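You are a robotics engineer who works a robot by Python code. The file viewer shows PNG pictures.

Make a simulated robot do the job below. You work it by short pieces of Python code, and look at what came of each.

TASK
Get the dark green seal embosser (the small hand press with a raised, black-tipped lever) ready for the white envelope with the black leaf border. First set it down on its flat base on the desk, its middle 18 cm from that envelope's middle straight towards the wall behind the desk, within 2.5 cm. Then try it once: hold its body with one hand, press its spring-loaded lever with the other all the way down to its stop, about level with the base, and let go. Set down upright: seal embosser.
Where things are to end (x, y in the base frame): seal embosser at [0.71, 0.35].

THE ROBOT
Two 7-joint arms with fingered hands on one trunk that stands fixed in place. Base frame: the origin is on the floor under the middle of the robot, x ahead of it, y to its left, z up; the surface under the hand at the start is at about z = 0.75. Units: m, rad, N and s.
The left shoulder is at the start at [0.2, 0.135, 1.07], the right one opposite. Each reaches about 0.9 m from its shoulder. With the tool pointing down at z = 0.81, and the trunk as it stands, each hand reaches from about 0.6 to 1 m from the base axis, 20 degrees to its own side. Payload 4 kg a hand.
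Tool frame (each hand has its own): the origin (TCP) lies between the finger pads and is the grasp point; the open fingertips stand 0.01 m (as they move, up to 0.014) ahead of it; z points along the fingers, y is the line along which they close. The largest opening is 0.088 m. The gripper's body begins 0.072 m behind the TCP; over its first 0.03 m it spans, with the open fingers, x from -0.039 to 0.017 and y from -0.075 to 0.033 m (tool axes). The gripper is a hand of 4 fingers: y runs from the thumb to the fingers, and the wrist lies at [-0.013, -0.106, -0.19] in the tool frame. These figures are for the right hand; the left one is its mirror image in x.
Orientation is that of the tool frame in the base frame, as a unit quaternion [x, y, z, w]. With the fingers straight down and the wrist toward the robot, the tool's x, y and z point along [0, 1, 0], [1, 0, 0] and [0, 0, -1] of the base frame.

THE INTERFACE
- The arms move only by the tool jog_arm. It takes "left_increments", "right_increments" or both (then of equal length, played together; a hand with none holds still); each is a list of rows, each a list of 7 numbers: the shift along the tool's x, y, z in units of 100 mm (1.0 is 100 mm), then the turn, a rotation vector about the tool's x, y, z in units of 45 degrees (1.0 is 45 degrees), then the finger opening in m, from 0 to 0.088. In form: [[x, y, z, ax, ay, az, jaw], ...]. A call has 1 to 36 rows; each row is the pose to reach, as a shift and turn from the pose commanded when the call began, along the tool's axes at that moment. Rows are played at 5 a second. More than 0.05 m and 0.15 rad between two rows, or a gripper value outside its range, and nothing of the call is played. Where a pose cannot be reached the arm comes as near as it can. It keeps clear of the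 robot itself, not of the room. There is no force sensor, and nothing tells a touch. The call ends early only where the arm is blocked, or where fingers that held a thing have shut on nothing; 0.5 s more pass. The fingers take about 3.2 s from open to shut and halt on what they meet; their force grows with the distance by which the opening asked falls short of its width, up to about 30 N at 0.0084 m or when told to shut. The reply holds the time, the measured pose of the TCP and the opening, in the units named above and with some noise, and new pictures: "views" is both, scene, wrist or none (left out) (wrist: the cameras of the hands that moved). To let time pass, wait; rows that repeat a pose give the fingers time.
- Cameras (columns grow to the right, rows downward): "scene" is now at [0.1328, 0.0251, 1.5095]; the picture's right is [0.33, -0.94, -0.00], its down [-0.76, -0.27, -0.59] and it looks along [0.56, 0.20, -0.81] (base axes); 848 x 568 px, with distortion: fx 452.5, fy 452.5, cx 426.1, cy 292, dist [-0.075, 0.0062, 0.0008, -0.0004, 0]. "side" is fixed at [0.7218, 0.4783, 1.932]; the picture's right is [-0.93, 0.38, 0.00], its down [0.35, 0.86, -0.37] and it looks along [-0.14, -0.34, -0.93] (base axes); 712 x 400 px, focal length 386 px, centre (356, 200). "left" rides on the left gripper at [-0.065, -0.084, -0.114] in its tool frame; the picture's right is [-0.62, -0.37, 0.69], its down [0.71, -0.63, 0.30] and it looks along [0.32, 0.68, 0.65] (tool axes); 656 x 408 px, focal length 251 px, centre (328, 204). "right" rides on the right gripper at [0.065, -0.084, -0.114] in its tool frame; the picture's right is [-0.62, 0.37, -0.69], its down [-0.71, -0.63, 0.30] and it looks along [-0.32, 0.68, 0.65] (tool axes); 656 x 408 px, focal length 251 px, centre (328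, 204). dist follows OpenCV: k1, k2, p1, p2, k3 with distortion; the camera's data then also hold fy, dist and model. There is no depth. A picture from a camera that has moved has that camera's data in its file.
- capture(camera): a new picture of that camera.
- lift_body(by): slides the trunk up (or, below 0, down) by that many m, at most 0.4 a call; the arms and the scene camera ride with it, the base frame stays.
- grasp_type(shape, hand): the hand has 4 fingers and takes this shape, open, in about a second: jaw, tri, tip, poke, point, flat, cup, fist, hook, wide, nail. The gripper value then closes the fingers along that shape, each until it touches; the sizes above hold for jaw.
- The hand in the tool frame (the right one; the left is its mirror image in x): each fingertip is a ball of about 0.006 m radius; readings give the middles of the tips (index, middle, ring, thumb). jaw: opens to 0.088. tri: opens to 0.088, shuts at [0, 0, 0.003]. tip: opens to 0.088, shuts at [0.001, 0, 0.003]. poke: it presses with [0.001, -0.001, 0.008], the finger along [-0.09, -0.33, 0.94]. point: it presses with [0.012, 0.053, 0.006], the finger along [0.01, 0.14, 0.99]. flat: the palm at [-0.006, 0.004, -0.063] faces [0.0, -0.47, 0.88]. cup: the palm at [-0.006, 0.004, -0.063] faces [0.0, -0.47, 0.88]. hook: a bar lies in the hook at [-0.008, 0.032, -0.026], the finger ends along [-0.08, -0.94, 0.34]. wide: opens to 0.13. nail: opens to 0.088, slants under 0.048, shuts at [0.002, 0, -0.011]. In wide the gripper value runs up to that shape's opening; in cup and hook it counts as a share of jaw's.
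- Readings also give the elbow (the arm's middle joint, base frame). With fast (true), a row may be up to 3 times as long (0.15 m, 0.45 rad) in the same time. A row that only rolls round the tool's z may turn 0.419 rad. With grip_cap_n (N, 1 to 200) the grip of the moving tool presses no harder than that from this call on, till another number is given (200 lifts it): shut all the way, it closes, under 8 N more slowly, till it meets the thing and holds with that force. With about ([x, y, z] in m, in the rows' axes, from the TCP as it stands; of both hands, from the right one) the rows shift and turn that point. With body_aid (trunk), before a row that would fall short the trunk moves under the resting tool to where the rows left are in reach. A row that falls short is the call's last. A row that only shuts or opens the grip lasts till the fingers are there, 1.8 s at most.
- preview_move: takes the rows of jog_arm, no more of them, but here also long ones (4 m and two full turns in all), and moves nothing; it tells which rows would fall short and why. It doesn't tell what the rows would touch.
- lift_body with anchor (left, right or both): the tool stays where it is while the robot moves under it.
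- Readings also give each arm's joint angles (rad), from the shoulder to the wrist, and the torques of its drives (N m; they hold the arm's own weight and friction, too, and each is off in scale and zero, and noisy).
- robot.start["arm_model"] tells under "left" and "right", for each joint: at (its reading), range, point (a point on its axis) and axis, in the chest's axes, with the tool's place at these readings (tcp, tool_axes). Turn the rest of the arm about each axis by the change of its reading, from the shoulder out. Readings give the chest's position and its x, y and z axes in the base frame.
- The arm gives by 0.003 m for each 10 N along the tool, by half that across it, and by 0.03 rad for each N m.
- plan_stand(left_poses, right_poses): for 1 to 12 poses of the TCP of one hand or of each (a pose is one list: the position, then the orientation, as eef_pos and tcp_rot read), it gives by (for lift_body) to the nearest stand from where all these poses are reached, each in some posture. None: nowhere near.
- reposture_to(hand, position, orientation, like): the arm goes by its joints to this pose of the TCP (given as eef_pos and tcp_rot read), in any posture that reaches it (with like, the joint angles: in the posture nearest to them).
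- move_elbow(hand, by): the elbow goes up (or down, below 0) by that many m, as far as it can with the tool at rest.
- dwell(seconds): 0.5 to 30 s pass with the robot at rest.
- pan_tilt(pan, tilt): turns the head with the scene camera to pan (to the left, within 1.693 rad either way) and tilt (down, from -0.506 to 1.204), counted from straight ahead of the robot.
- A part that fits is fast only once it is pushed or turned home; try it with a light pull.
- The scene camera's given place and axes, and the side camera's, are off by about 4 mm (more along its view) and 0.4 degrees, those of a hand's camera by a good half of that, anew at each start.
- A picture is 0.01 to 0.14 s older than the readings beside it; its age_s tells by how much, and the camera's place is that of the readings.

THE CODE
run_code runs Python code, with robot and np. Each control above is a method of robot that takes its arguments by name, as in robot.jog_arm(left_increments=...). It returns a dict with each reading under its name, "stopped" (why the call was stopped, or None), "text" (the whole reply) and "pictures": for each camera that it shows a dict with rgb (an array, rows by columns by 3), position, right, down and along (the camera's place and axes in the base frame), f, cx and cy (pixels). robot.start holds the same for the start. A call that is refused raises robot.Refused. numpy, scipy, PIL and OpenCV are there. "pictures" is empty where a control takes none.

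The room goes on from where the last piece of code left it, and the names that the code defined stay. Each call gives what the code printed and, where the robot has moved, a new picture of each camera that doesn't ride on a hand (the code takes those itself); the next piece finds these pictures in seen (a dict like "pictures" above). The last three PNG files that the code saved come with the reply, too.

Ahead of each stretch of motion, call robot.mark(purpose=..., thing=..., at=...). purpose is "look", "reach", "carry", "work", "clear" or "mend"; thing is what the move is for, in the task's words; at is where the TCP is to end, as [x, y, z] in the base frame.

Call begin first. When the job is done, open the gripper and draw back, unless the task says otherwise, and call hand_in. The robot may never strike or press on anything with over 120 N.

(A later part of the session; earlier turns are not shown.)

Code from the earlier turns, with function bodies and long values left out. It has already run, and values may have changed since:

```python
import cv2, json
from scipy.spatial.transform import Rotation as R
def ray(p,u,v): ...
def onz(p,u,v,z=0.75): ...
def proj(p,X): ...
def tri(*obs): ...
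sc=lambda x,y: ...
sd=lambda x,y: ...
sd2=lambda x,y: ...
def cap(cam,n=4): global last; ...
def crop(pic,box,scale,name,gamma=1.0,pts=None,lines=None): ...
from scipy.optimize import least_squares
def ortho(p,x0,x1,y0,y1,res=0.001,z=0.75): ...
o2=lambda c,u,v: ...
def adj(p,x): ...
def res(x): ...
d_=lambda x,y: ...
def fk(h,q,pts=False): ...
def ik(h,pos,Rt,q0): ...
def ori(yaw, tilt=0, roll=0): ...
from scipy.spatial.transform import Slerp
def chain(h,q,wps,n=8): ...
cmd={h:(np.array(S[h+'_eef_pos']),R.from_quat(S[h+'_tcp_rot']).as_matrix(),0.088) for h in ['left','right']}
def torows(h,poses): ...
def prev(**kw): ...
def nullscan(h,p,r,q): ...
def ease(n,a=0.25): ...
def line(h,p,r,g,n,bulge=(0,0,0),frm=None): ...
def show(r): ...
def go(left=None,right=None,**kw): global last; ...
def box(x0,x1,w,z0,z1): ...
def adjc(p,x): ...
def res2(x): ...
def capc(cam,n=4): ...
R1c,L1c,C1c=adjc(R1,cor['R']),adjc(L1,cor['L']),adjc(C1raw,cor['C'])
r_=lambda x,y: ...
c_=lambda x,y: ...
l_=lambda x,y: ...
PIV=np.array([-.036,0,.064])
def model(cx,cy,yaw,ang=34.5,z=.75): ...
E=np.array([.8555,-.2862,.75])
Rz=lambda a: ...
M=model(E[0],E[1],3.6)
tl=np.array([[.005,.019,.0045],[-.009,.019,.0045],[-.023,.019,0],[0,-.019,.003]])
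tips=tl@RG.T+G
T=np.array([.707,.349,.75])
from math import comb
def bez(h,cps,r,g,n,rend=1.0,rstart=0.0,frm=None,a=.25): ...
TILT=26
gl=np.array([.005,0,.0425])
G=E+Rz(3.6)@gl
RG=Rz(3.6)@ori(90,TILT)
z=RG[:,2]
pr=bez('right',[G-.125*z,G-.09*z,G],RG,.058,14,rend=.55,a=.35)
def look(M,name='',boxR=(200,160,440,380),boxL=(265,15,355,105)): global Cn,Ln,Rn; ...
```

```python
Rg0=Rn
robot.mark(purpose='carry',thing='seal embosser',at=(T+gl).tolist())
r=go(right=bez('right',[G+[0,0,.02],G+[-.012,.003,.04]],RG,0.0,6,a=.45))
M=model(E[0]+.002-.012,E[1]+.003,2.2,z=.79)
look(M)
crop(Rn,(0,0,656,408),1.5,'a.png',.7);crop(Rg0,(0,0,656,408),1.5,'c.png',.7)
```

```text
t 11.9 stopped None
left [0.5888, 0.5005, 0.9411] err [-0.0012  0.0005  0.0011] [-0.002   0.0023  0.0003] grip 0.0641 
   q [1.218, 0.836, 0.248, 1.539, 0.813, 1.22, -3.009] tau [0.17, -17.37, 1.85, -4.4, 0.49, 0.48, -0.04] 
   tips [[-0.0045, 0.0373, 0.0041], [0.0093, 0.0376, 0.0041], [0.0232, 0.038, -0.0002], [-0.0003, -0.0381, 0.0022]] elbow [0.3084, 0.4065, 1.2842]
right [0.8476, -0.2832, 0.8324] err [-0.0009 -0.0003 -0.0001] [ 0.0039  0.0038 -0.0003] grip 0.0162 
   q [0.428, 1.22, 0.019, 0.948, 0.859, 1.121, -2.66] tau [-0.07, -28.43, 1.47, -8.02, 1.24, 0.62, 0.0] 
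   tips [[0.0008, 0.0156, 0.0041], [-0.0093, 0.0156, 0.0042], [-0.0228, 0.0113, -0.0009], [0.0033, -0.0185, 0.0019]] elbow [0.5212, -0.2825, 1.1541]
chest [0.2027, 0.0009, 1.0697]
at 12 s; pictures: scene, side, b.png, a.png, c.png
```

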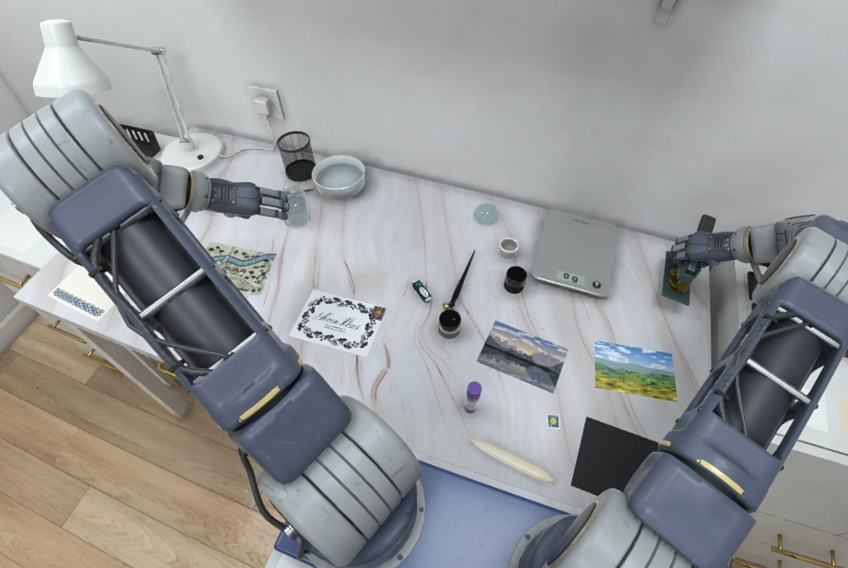

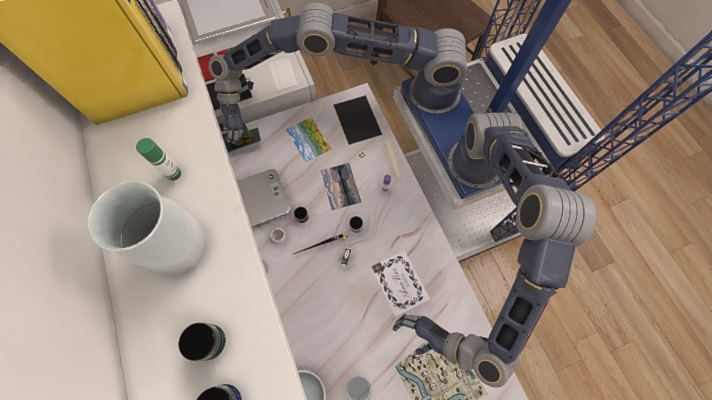

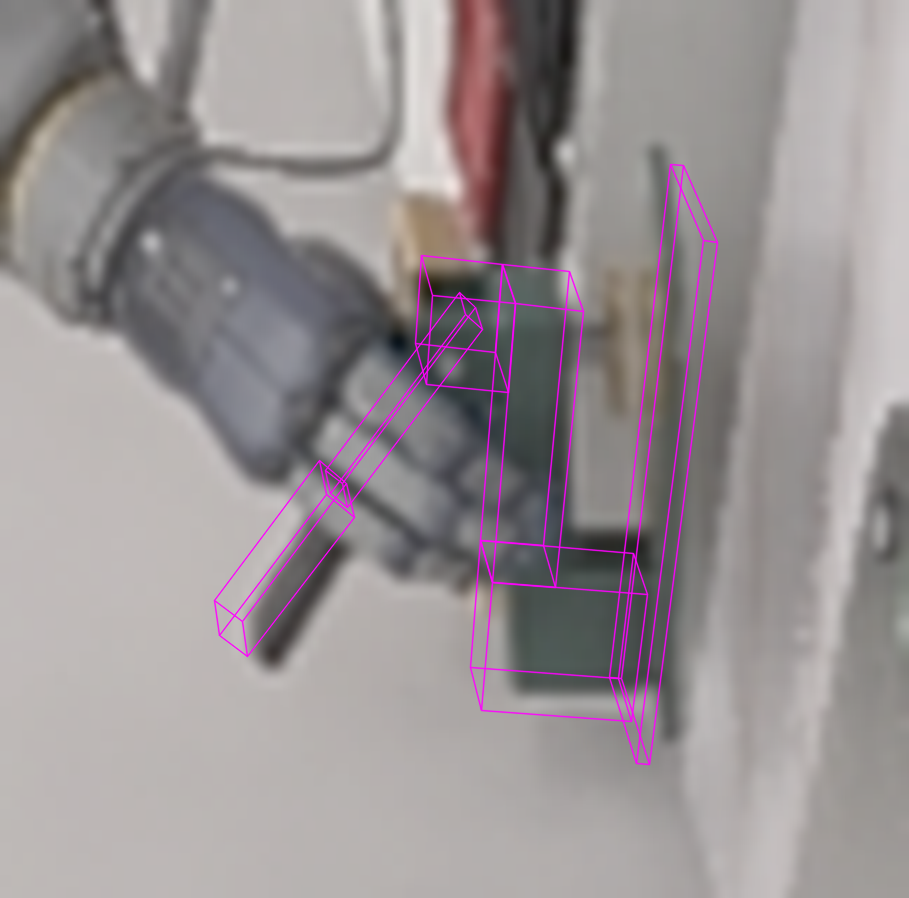

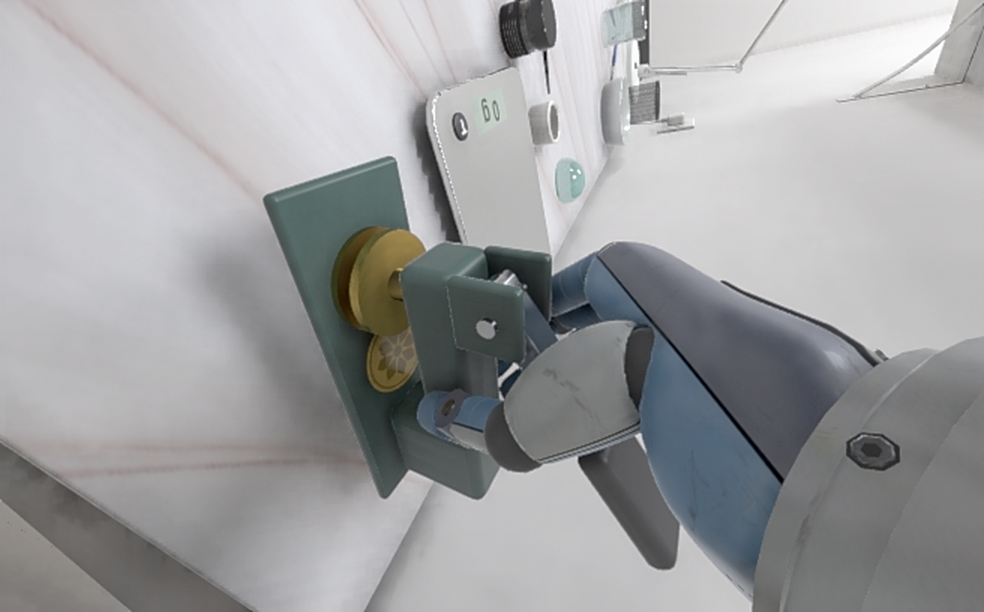

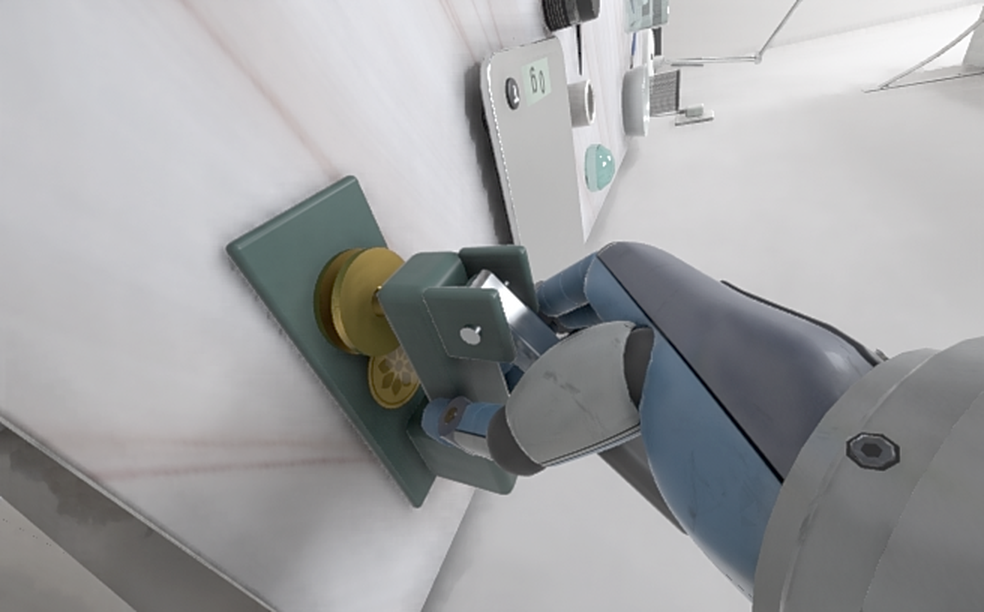

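```python
Ra=Rn;t0=last.get('time_s')
Rb=capc('right');print(last.keys())
def flow(p,q,pts):
    g=lambda p:cv2.cvtColor(p['rgb'],cv2.COLOR_RGB2GRAY)
    pts=np.float32(pts).reshape(-1,1,2);o,st,e=cv2.calcOpticalFlowPyrLK(g(p),g(q),pts,None,winSize=(13,13),maxLevel=2);return (o-pts).reshape(-1,2)
k0=np.array([(355,177),(228,248),(418,507),(469,335),(525,247),(497,290),(510,493),(512,360)])/1.5-.5
k1=np.array([(393,157),(265,197),(386,498),(486,328),(549,254),(522,289),(481,498),(522,362)])/1.5-.5
print(flow(Ra,Rb,k1))
KP=np.array([[-.0725,.026,.003],[-.0725,-.026,.002],[.0725,-.026,.001],[-.036,-.0145,.064],[-.047,.013,.074],[-.047,-.012,.074],[.066,-.012,.049],[-.025,-.013,.074]])
def fit(obsl,x0):
    def f(x):
        Rm=R.from_euler('xyz',x[3:],degrees=True).as_matrix()
        return np.concatenate([(proj(p,K@Rm.T+x[:3])-uv).ravel() for p,K,uv in obsl])
    s=least_squares(f,x0);return s.x,np.abs(s.fun).max()
x_0,e=fit([(Rg0,KP,k0)],np.r_[E,0,0,3]);print(x_0,e)
x_1,e=fit([(Ra,KP,k1)],np.r_[E,0,0,3]);print(x_1,e)
def pose(x): return x[:3],R.from_euler('xyz',x[3:],degrees=True).as_matrix()
def model6(x,ang=34.5):
    t,Rm=pose(x);return [l@Rm.T+t for l in model(0,0,0,ang,0)]
def tipsw(r,h): return np.array(r[h+'_fingertips'])@R.from_quat(r[h+'_tcp_rot']).as_matrix().T+r[h+'_eef_pos']
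t,Rm=pose(x_1);print('tips in object',(tipsw(r,'right')-t)@Rm)
look(model6(x_1));print(flow(Ra,Rn,k1))
```

```text
dict_keys(['stopped', 'text', 'taken', 'pictures'])
[[ 0.0038 -0.005 ]
 [ 0.0004 -0.0018]
 [-0.0015  0.0081]
 [-0.0014  0.0037]
 [-0.0011 -0.0064]
 [-0.0073 -0.0036]
 [-0.0031  0.0085]
 [-0.006   0.0022]]
[ 0.8573 -0.2863  0.7516  1.0712 -1.4616  1.7524] 3.1181436789936754
[ 0.8379 -0.2787  0.7894  4.3592  6.9234 -4.7752] 2.815929833838368
tips in object [[ 0.004   0.015   0.0388]
 [ 0.0125  0.0167  0.044 ]
 [ 0.0216  0.0147  0.0559]
 [ 0.0057 -0.0191  0.0424]]
[[ 0.0153 -0.036 ]
 [-0.0253 -0.0318]
 [-0.0036  0.0508]
 [-0.0014  0.004 ]
 [ 0.0113 -0.0515]
 [-0.0203 -0.0117]
 [ 0.0139  0.0291]
 [-0.0117  0.0086]]
at 12 s; pictures: a.png, b.png, c.png
```

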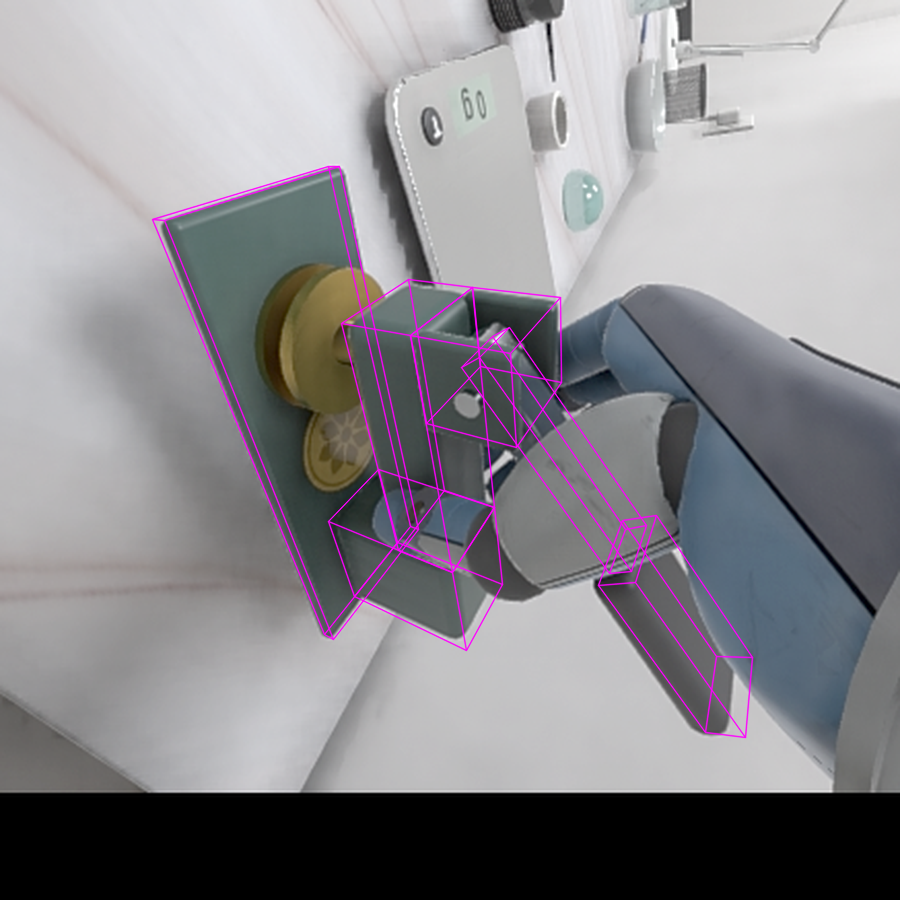

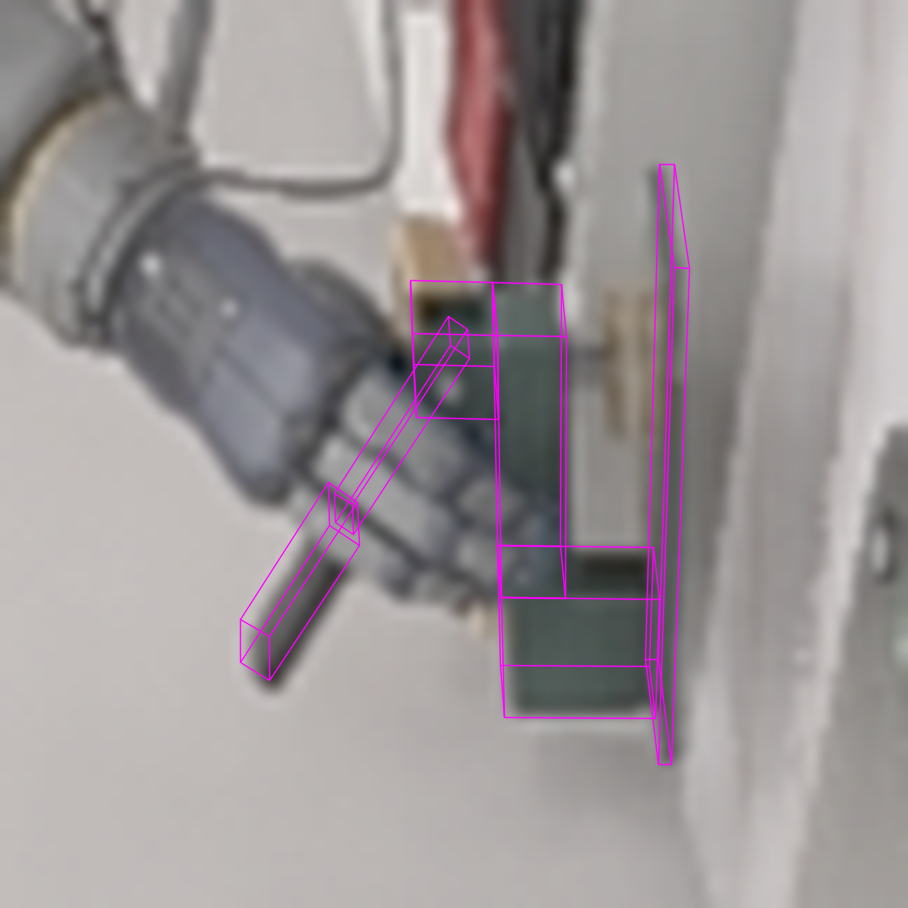

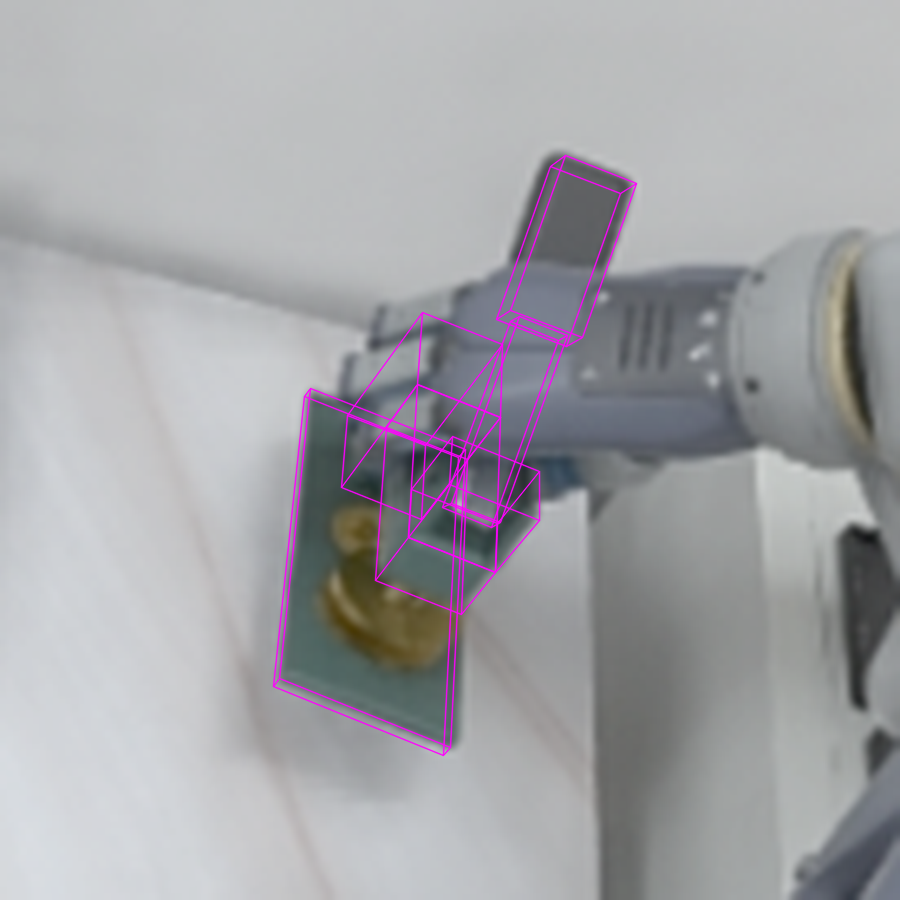

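```python
Ra=Rn
r=robot.dwell(seconds=1.0);show(r)
Rb=capc('right');print(flow(Ra,Rb,k1))
```

```text
t 12.9 stopped None
left [0.5888, 0.5005, 0.941] err [-0.0012  0.0005  0.001 ] [-0.002   0.0023  0.0003] grip 0.0641 
   q [1.218, 0.834, 0.248, 1.539, 0.813, 1.22, -3.009] tau [0.1, -17.46, 1.92, -4.66, 0.5, 0.53, -0.02] 
   tips [[-0.0045, 0.0373, 0.0041], [0.0093, 0.0376, 0.0041], [0.0232, 0.038, -0.0002], [-0.0003, -0.0381, 0.0022]] elbow [0.3084, 0.4065, 1.2842]
right [0.8476, -0.2833, 0.8323] err [-0.0009 -0.0004 -0.0002] [ 0.0039  0.0038 -0.0003] grip 0.0161 
   q [0.428, 1.222, 0.019, 0.946, 0.859, 1.122, -2.658] tau [-0.1, -28.47, 1.37, -7.92, 1.3, 0.59, -0.01] 
   tips [[0.0031, 0.0156, 0.0039], [-0.0084, 0.0161, 0.0044], [-0.0231, 0.0126, -0.0004], [-0.0006, -0.0179, 0.0023]] elbow [0.5212, -0.2825, 1.1541]
chest [0.2028, 0.0009, 1.0697]
[[-11.2926  -0.5713]
 [-12.1501  13.196 ]
 [  3.3934  -2.2201]
 [  4.1474   9.0157]
 [  0.1925   2.9921]
 [ -0.2835   3.3048]
 [  2.7494  -6.2782]
 [ -5.7055   3.3247]]
at 13 s; pictures: scene, side
```

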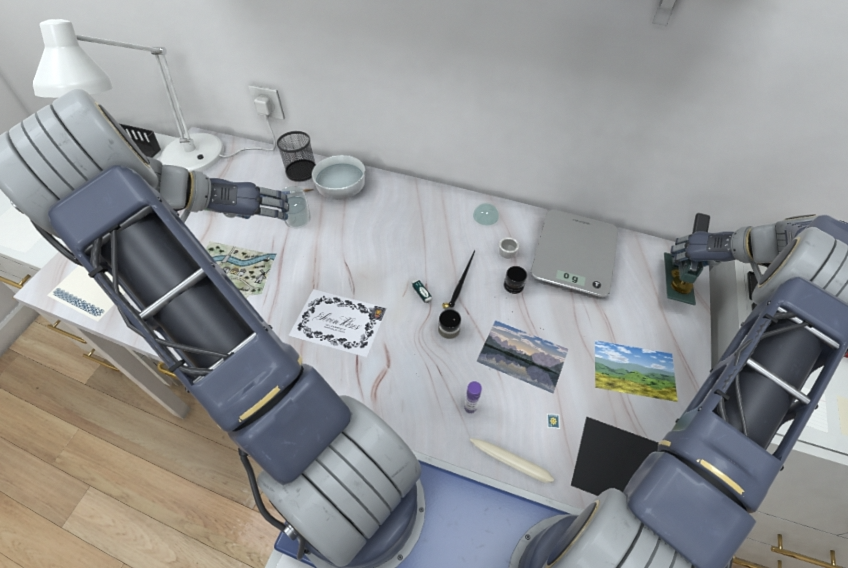

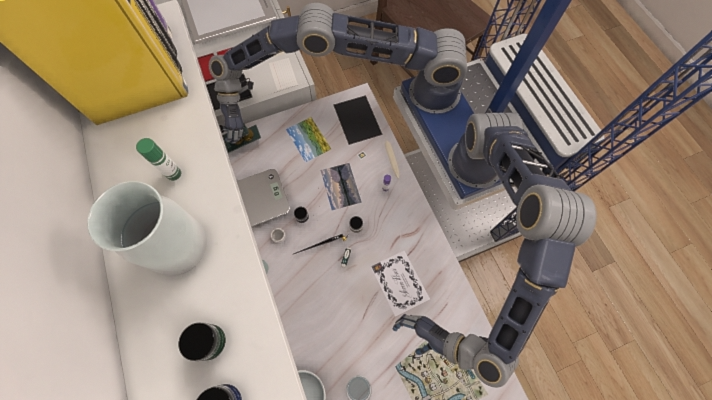

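```python
look(model6(x_1));print(flow(Rb,Rn,k1))
crop(Rn,(0,0,656,408),1.5,'a.png',.7)
```

```text
[[16.9493 50.7823]
 [-2.0014  1.1646]
 [ 0.0218 -0.1905]
 [-0.0023 -0.0727]
 [-0.0374  0.1965]
 [ 0.0816 -0.0508]
 [-0.0266 -0.1312]
 [-0.1517  0.0031]]
at 13 s; pictures: b.png, c.png, a.png
```

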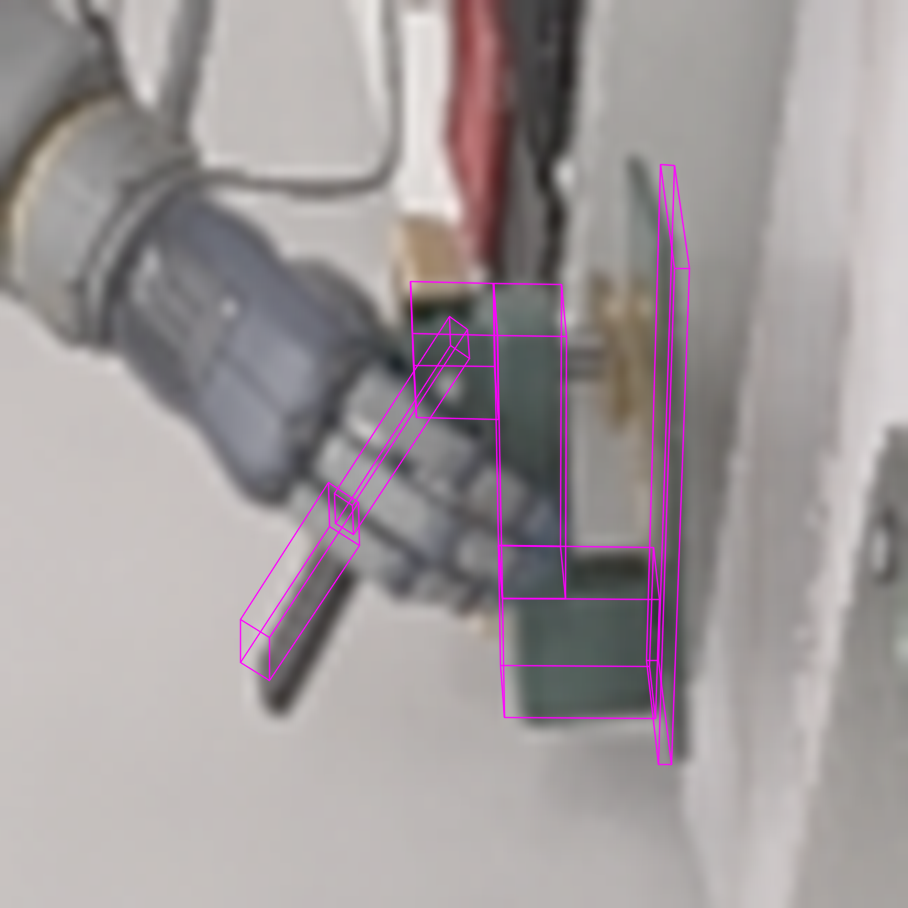

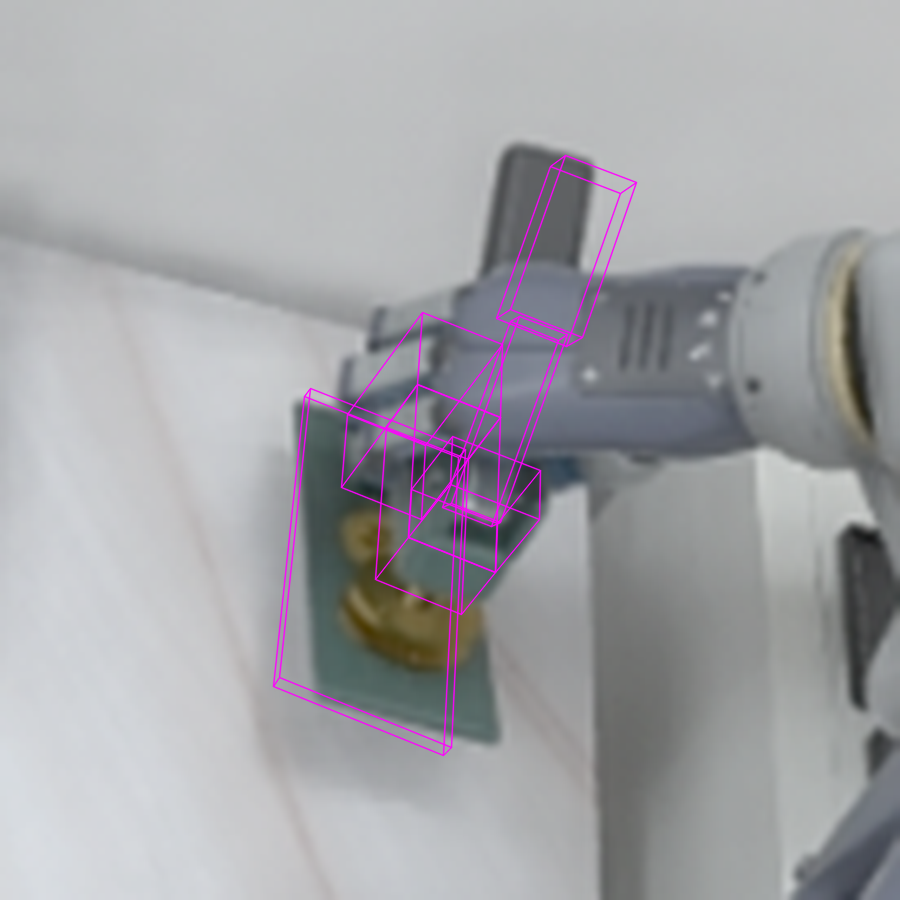

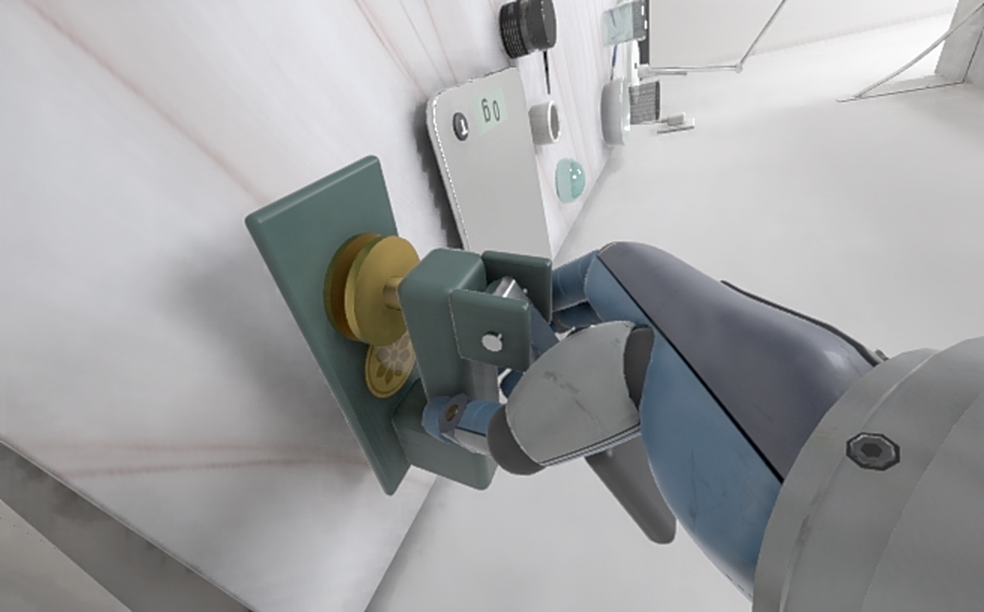

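```python
k2=np.array([(376,156),(247,219),(390,494),(491,342),(549,259),(529,305),(487,489),(529,370)])/1.5-.5
x_2,e=fit([(Rn,KP,k2)],x_1);print(x_2,e)
t,Rm=pose(x_2);print('tips in object',(tipsw(r,'right')-t)@Rm)
import time
Rk2=Rn
for i in range(3):
    time.sleep(.4);p=capc('right',1);print(np.round(flow(Rk2,p,k2).ravel(),1))
```

```text
[ 0.8375 -0.2823  0.7893  0.7387  8.4032  0.4505] 2.8549000040060264
tips in object [[ 0.0024  0.015   0.0388]
 [ 0.0122  0.0161  0.0448]
 [ 0.0218  0.0133  0.0571]
 [ 0.0064 -0.0183  0.0427]]
[ 0.2 -0.2 -0.2 -0.2 -0.   0.4  0.1  0.   0.1 -0.4 -0.2 -0.   0.2  0.2  0.3  0.1]
[-0.  0.  0.  0. -0. -0. -0. -0. -0.  0.  0.  0. -0. -0. -0.  0.]
[ 0.  -0.1 -0.1 -0.  -0.   0.1  0.   0.   0.  -0.1 -0.  -0.   0.1  0.   0.1  0. ]
at 13 s; pictures: none, as the robot has not moved
```

```python
W1=np.array([.675,-.085,.862]);RW=Rz(2)@ori(90,28)
pr=bez('right',[[.76,-.27,.85],[.685,-.21,.86],W1],RW,0.0,13,a=.4)
a=prev(right=pr)
r=go(right=pr)
Rn=capc('right');f=flow(Rk2,Rn,k2);print(np.round(f.ravel(),1));k3=k2+f
x_3,e=fit([(Rn,KP,k3)],np.r_[W1-gl,x_2[3:]]);print(x_3,e)
t,Rm=pose(x_3);print('tips in object',(tipsw(r,'right')-t)@Rm)
look(model6(x_3));Rk3=Rn
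```

```text
every row is in reach
right fingertips at the last pose, as now bent (base frame): [[0.673, -0.069, 0.858], [0.683, -0.068, 0.864], [0.694, -0.071, 0.874], [0.676, -0.103, 0.861]]
t 15.9 stopped None
left [0.5887, 0.5006, 0.941] err [-0.0013  0.0006  0.001 ] [-0.002   0.0023  0.0003] grip 0.0641 
   q [1.218, 0.836, 0.248, 1.538, 0.813, 1.218, -3.009] tau [0.09, -17.12, 1.83, -4.47, 0.54, 0.44, -0.01] 
   tips [[-0.0045, 0.0373, 0.0041], [0.0093, 0.0376, 0.0041], [0.0232, 0.038, -0.0002], [-0.0003, -0.0381, 0.0022]] elbow [0.3112, 0.4059, 1.2872]
right [0.6738, -0.0858, 0.8622] err [-0.0012 -0.0008  0.0002] [ 0.0044 -0.0002 -0.0029] grip 0.0167 
   q [0.81, 0.916, 0.845, 2.101, 0.908, 0.164, -2.943] tau [0.05, -17.37, 6.81, -3.16, 0.25, 0.87, -0.01] 
   tips [[0.0058, 0.0162, 0.0041], [-0.01, 0.0159, 0.0042], [-0.0239, 0.0121, -0.0004], [-0.0006, -0.0179, 0.0023]] elbow [0.4272, -0.3358, 1.2702]
chest [0.2021, 0.0012, 1.0703]
[ -8.    1.5 -14.6  -2.3   3.6   2.   -3.5  -0.3  -4.9  -1.7  -3.8  -1.5   2.9  -0.6  -0.4  -1.5]
[ 0.6637 -0.0873  0.8208  0.8456  4.5623 -0.1353] 4.567723533885783
tips in object [[ 0.0035  0.0182  0.0352]
 [ 0.0169  0.0184  0.0437]
 [ 0.0262  0.0151  0.0551]
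 [ 0.0091 -0.0157  0.0406]]
at 16 s; pictures: scene, side, a.png, b.png, c.png
```

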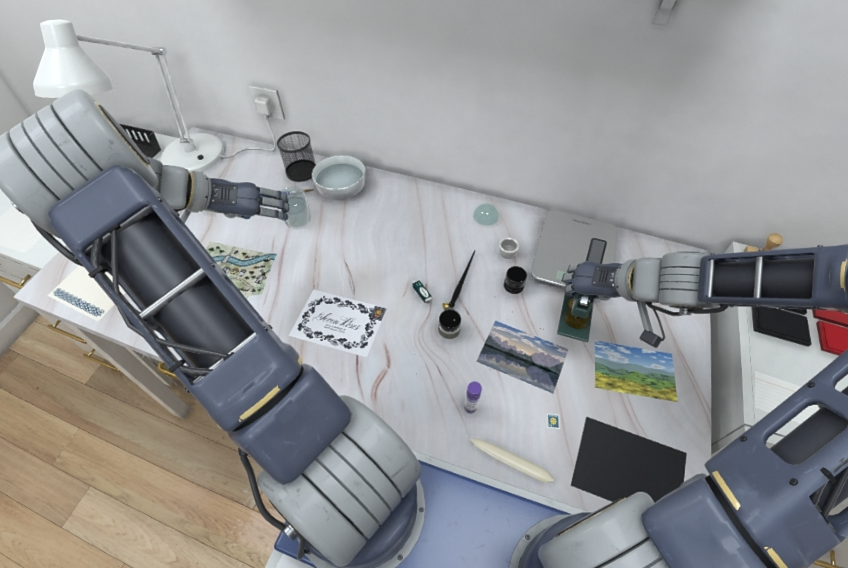

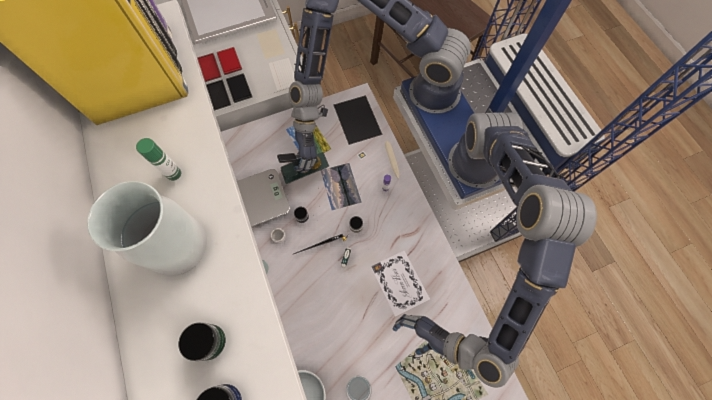

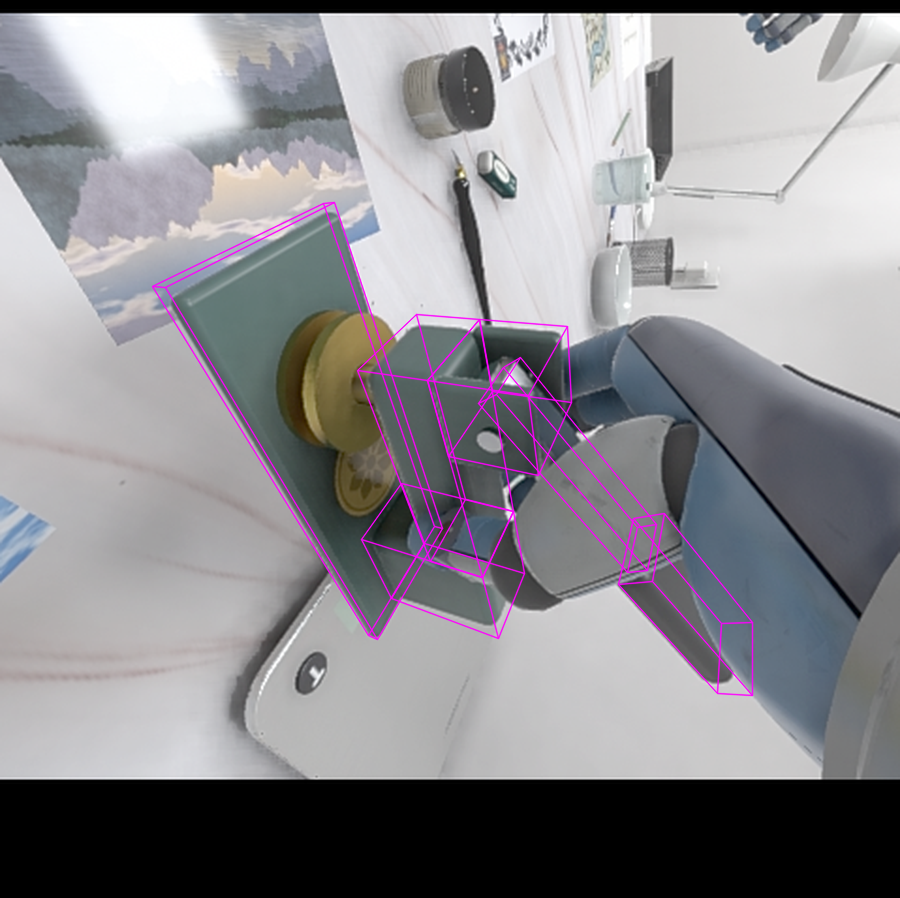

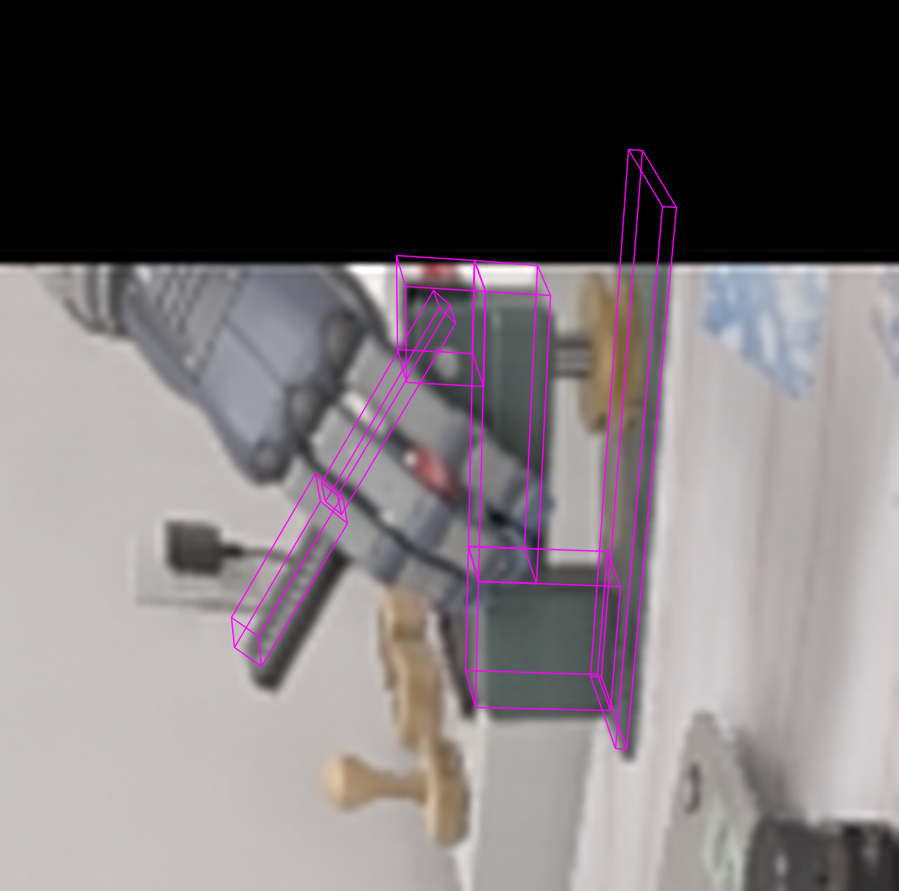

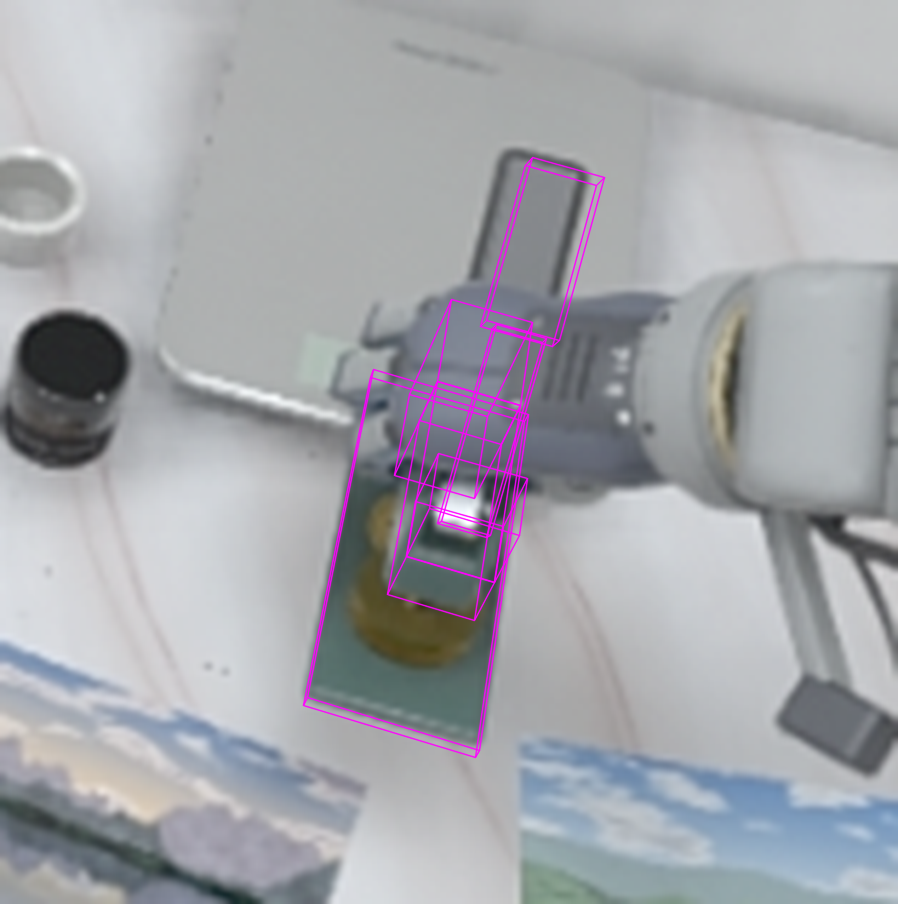

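```python
RP=ori(90,31);W2=T+np.array([.006,0,.043+.018])
pr=bez('right',[[.67,.10,.89],[.713,.35,.90],W2],RP,0.0,19,a=.35)
print(np.array([p for p,_,_ in pr]))
a=prev(right=pr)
if 'every row is in reach' in a['text']:
    r=go(right=pr)
    look(model(T[0],T[1],0,z=.768));Rk4,Lk4,Ck4=Rn,Ln,Cn
    crop(Rn,(130,80,470,380),3,'a.png',.7)
```

```text
[[ 0.6749 -0.0822  0.8624]
 [ 0.6748 -0.0737  0.8637]
 [ 0.6746 -0.0596  0.8657]
 [ 0.6747 -0.0399  0.8683]
 [ 0.6752 -0.0144  0.8714]
 [ 0.6763  0.0167  0.8746]
 [ 0.6783  0.0531  0.8778]
 [ 0.681   0.0907  0.8802]
 [ 0.6843  0.1283  0.8815]
 [ 0.6881  0.1659  0.8817]
 [ 0.6923  0.2035  0.8803]
 [ 0.697   0.2408  0.8768]
 [ 0.7018  0.2765  0.8704]
 [ 0.7061  0.306   0.8611]
 [ 0.7095  0.3282  0.8491]
 [ 0.7118  0.3419  0.835 ]
 [ 0.7128  0.3477  0.8222]
 [ 0.713   0.3489  0.8138]
 [ 0.713   0.349   0.811 ]]
every row is in reach
right fingertips at the last pose, as now bent (base frame): [[0.709, 0.365, 0.806], [0.723, 0.365, 0.814], [0.733, 0.362, 0.825], [0.713, 0.331, 0.811]]
t 20.8 stopped None
left [0.5885, 0.5002, 0.9395] err [-0.0015  0.0002 -0.0005] [-0.0072  0.0038  0.0028] grip 0.0641 
   q [1.218, 0.836, 0.248, 1.538, 0.813, 1.22, -3.009] tau [0.12, -17.6, 1.95, -4.51, 0.44, 0.5, 0.0] 
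   tips [[-0.0045, 0.0373, 0.0041], [0.0093, 0.0376, 0.0041], [0.0232, 0.038, -0.0002], [-0.0003, -0.0381, 0.0022]] elbow [0.3112, 0.4059, 1.2872]
right [0.7114, 0.3496, 0.8127] err [-0.0016  0.0006  0.0017] [-0.0025  0.0045  0.0014] grip 0.0167 
   q [-0.312, 1.232, 0.733, 1.367, 1.082, -0.26, -2.587] tau [0.18, -27.12, 6.87, -5.69, -0.51, 0.27, -0.01] 
   tips [[0.0045, 0.0159, 0.0025], [-0.0094, 0.0159, 0.0031], [-0.0225, 0.0122, 0.0002], [0.0008, -0.0183, 0.0009]] elbow [0.5239, -0.0029, 1.1624]
chest [0.2017, 0.0004, 1.0696]
at 21 s; pictures: scene, side, b.png, c.png, a.png
```

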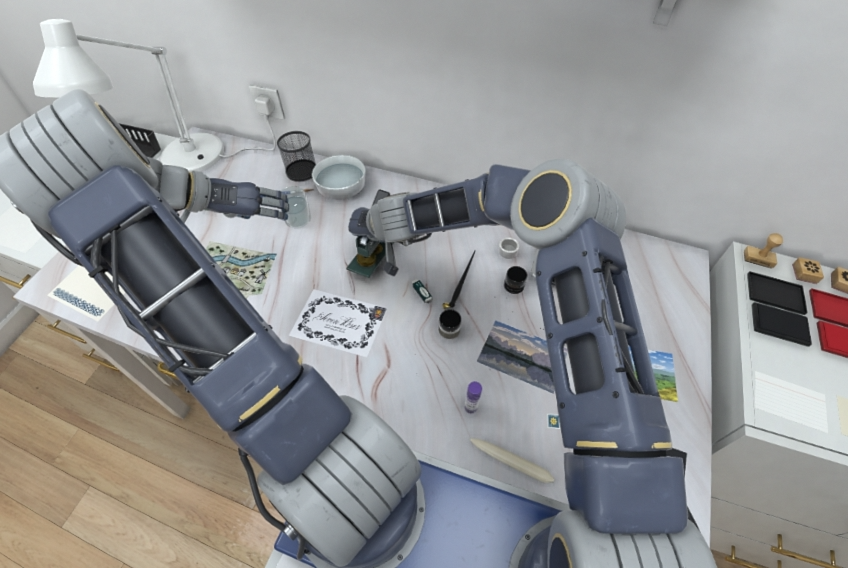

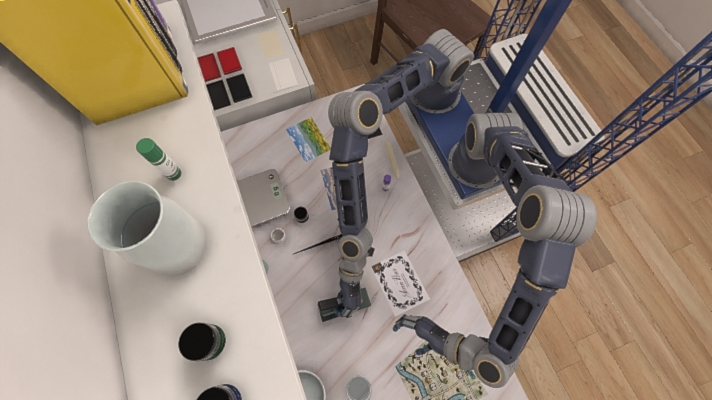

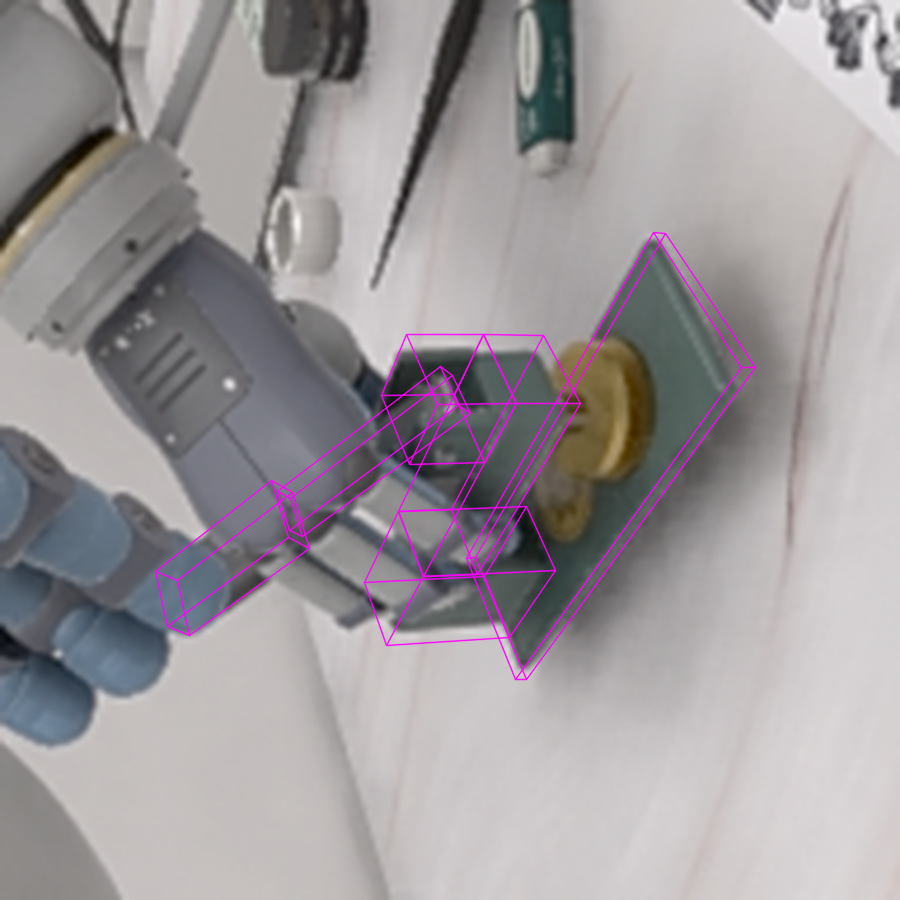

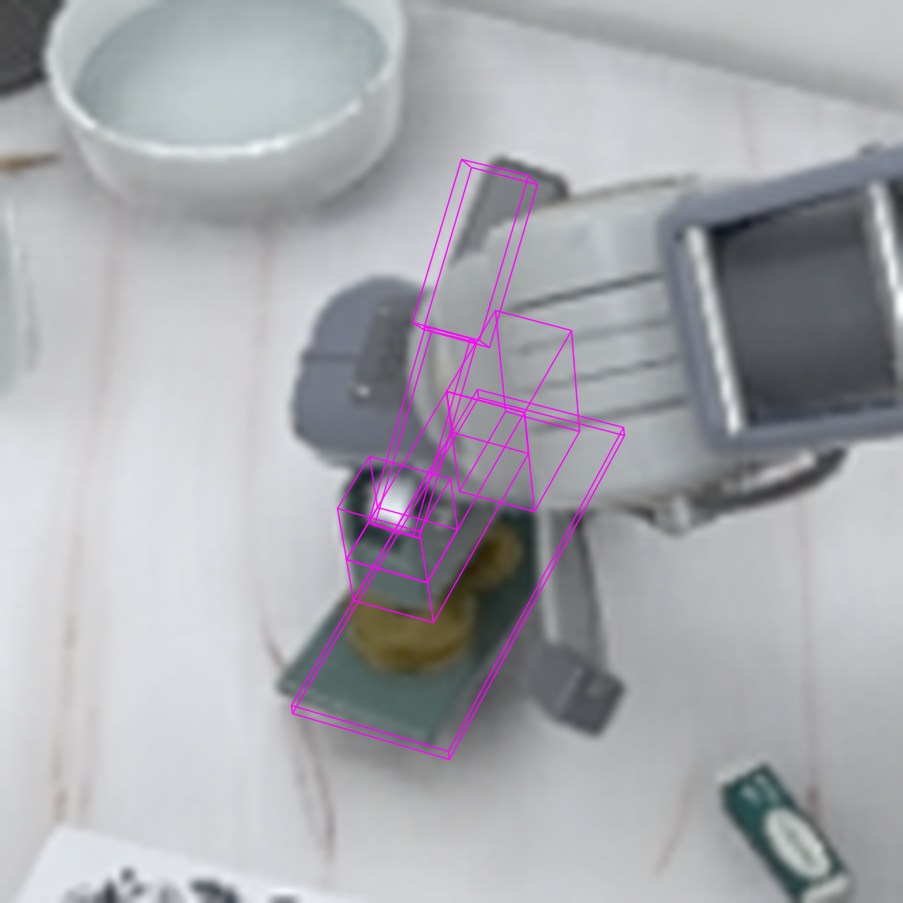

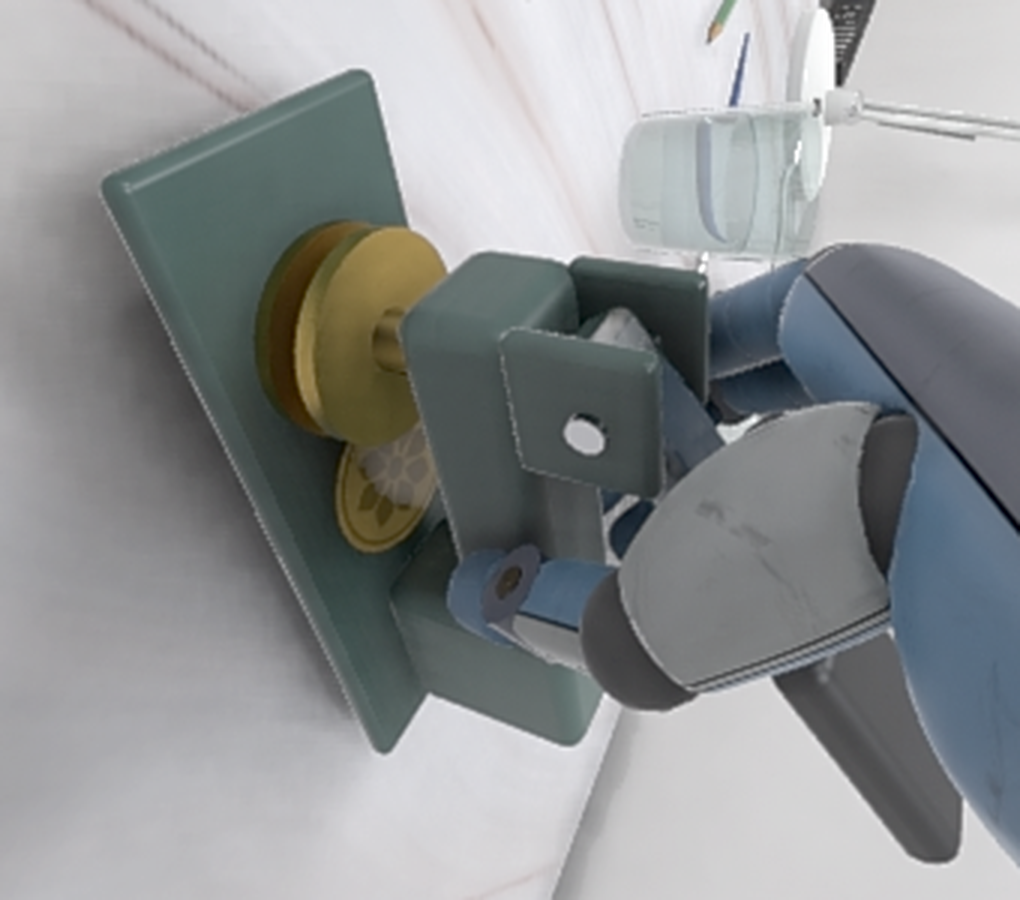

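```python
k4=np.array([(368,72),(104,182),(385,752),(585,435),(703,274),(655,357),(572,742),(660,494)])/3-.5+[130,80]
def unc(p,M,x,y):
    uv=proj(p,np.concatenate(M));lo=uv.min(0);hi=uv.max(0);m=(lo+hi)/2;w=min(max(hi-lo)*.75,300)
    return np.array([x,y])/(900/(2*w))-.5+[int(m[0]-w),int(m[1]-w)]
M=model(T[0],T[1],0,z=.768)
KL=np.array([[-.0725,-.026,.003],[-.0725,.026,.002],[.0725,.026,.002],[-.036,.0145,.064]]);kl=np.array([unc(Lk4,M,*q) for q in [(652,240),(738,380),(521,668),(443,457)]])
KC=np.array([[-.0725,.026,.002],[-.0725,-.026,.002],[.051,.01,.129],[.051,-.01,.129]]);kc=np.array([unc(Ck4,M,*q) for q in [(277,688),(433,741),(497,158),(563,180)]])
x_4,e=fit([(Rk4,KP,k4)],np.r_[T,0,0,0]);print(x_4,e)
x_4,e=fit([(Rk4,KP,k4),(Lk4,KL,kl),(Ck4,KC,kc)],np.r_[T,0,0,0]);print(x_4,e)
t,Rm=pose(x_4);print('tips in object',(tipsw(r,'right')-t)@Rm)
print(np.array([[a,b,0] for a in(-.0735,.0735) for b in (-.027,.027)])@Rm.T+t)
```

```text
[ 0.705   0.3496  0.7686  1.8849  3.0286 -4.6759] 3.158211486132842
[ 0.7049  0.3496  0.7686  1.7225  3.132  -4.5453] 3.3617637683329065
tips in object [[ 0.0004  0.0174  0.0392]
 [ 0.0122  0.0186  0.0464]
 [ 0.0218  0.016   0.0562]
 [ 0.0053 -0.0164  0.0438]]
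[[0.6296 0.3285 0.7718]
 [0.634  0.3823 0.7734]
 [0.7759 0.3168 0.7638]
 [0.7803 0.3706 0.7654]]
at 21 s; pictures: none, as the robot has not moved
```

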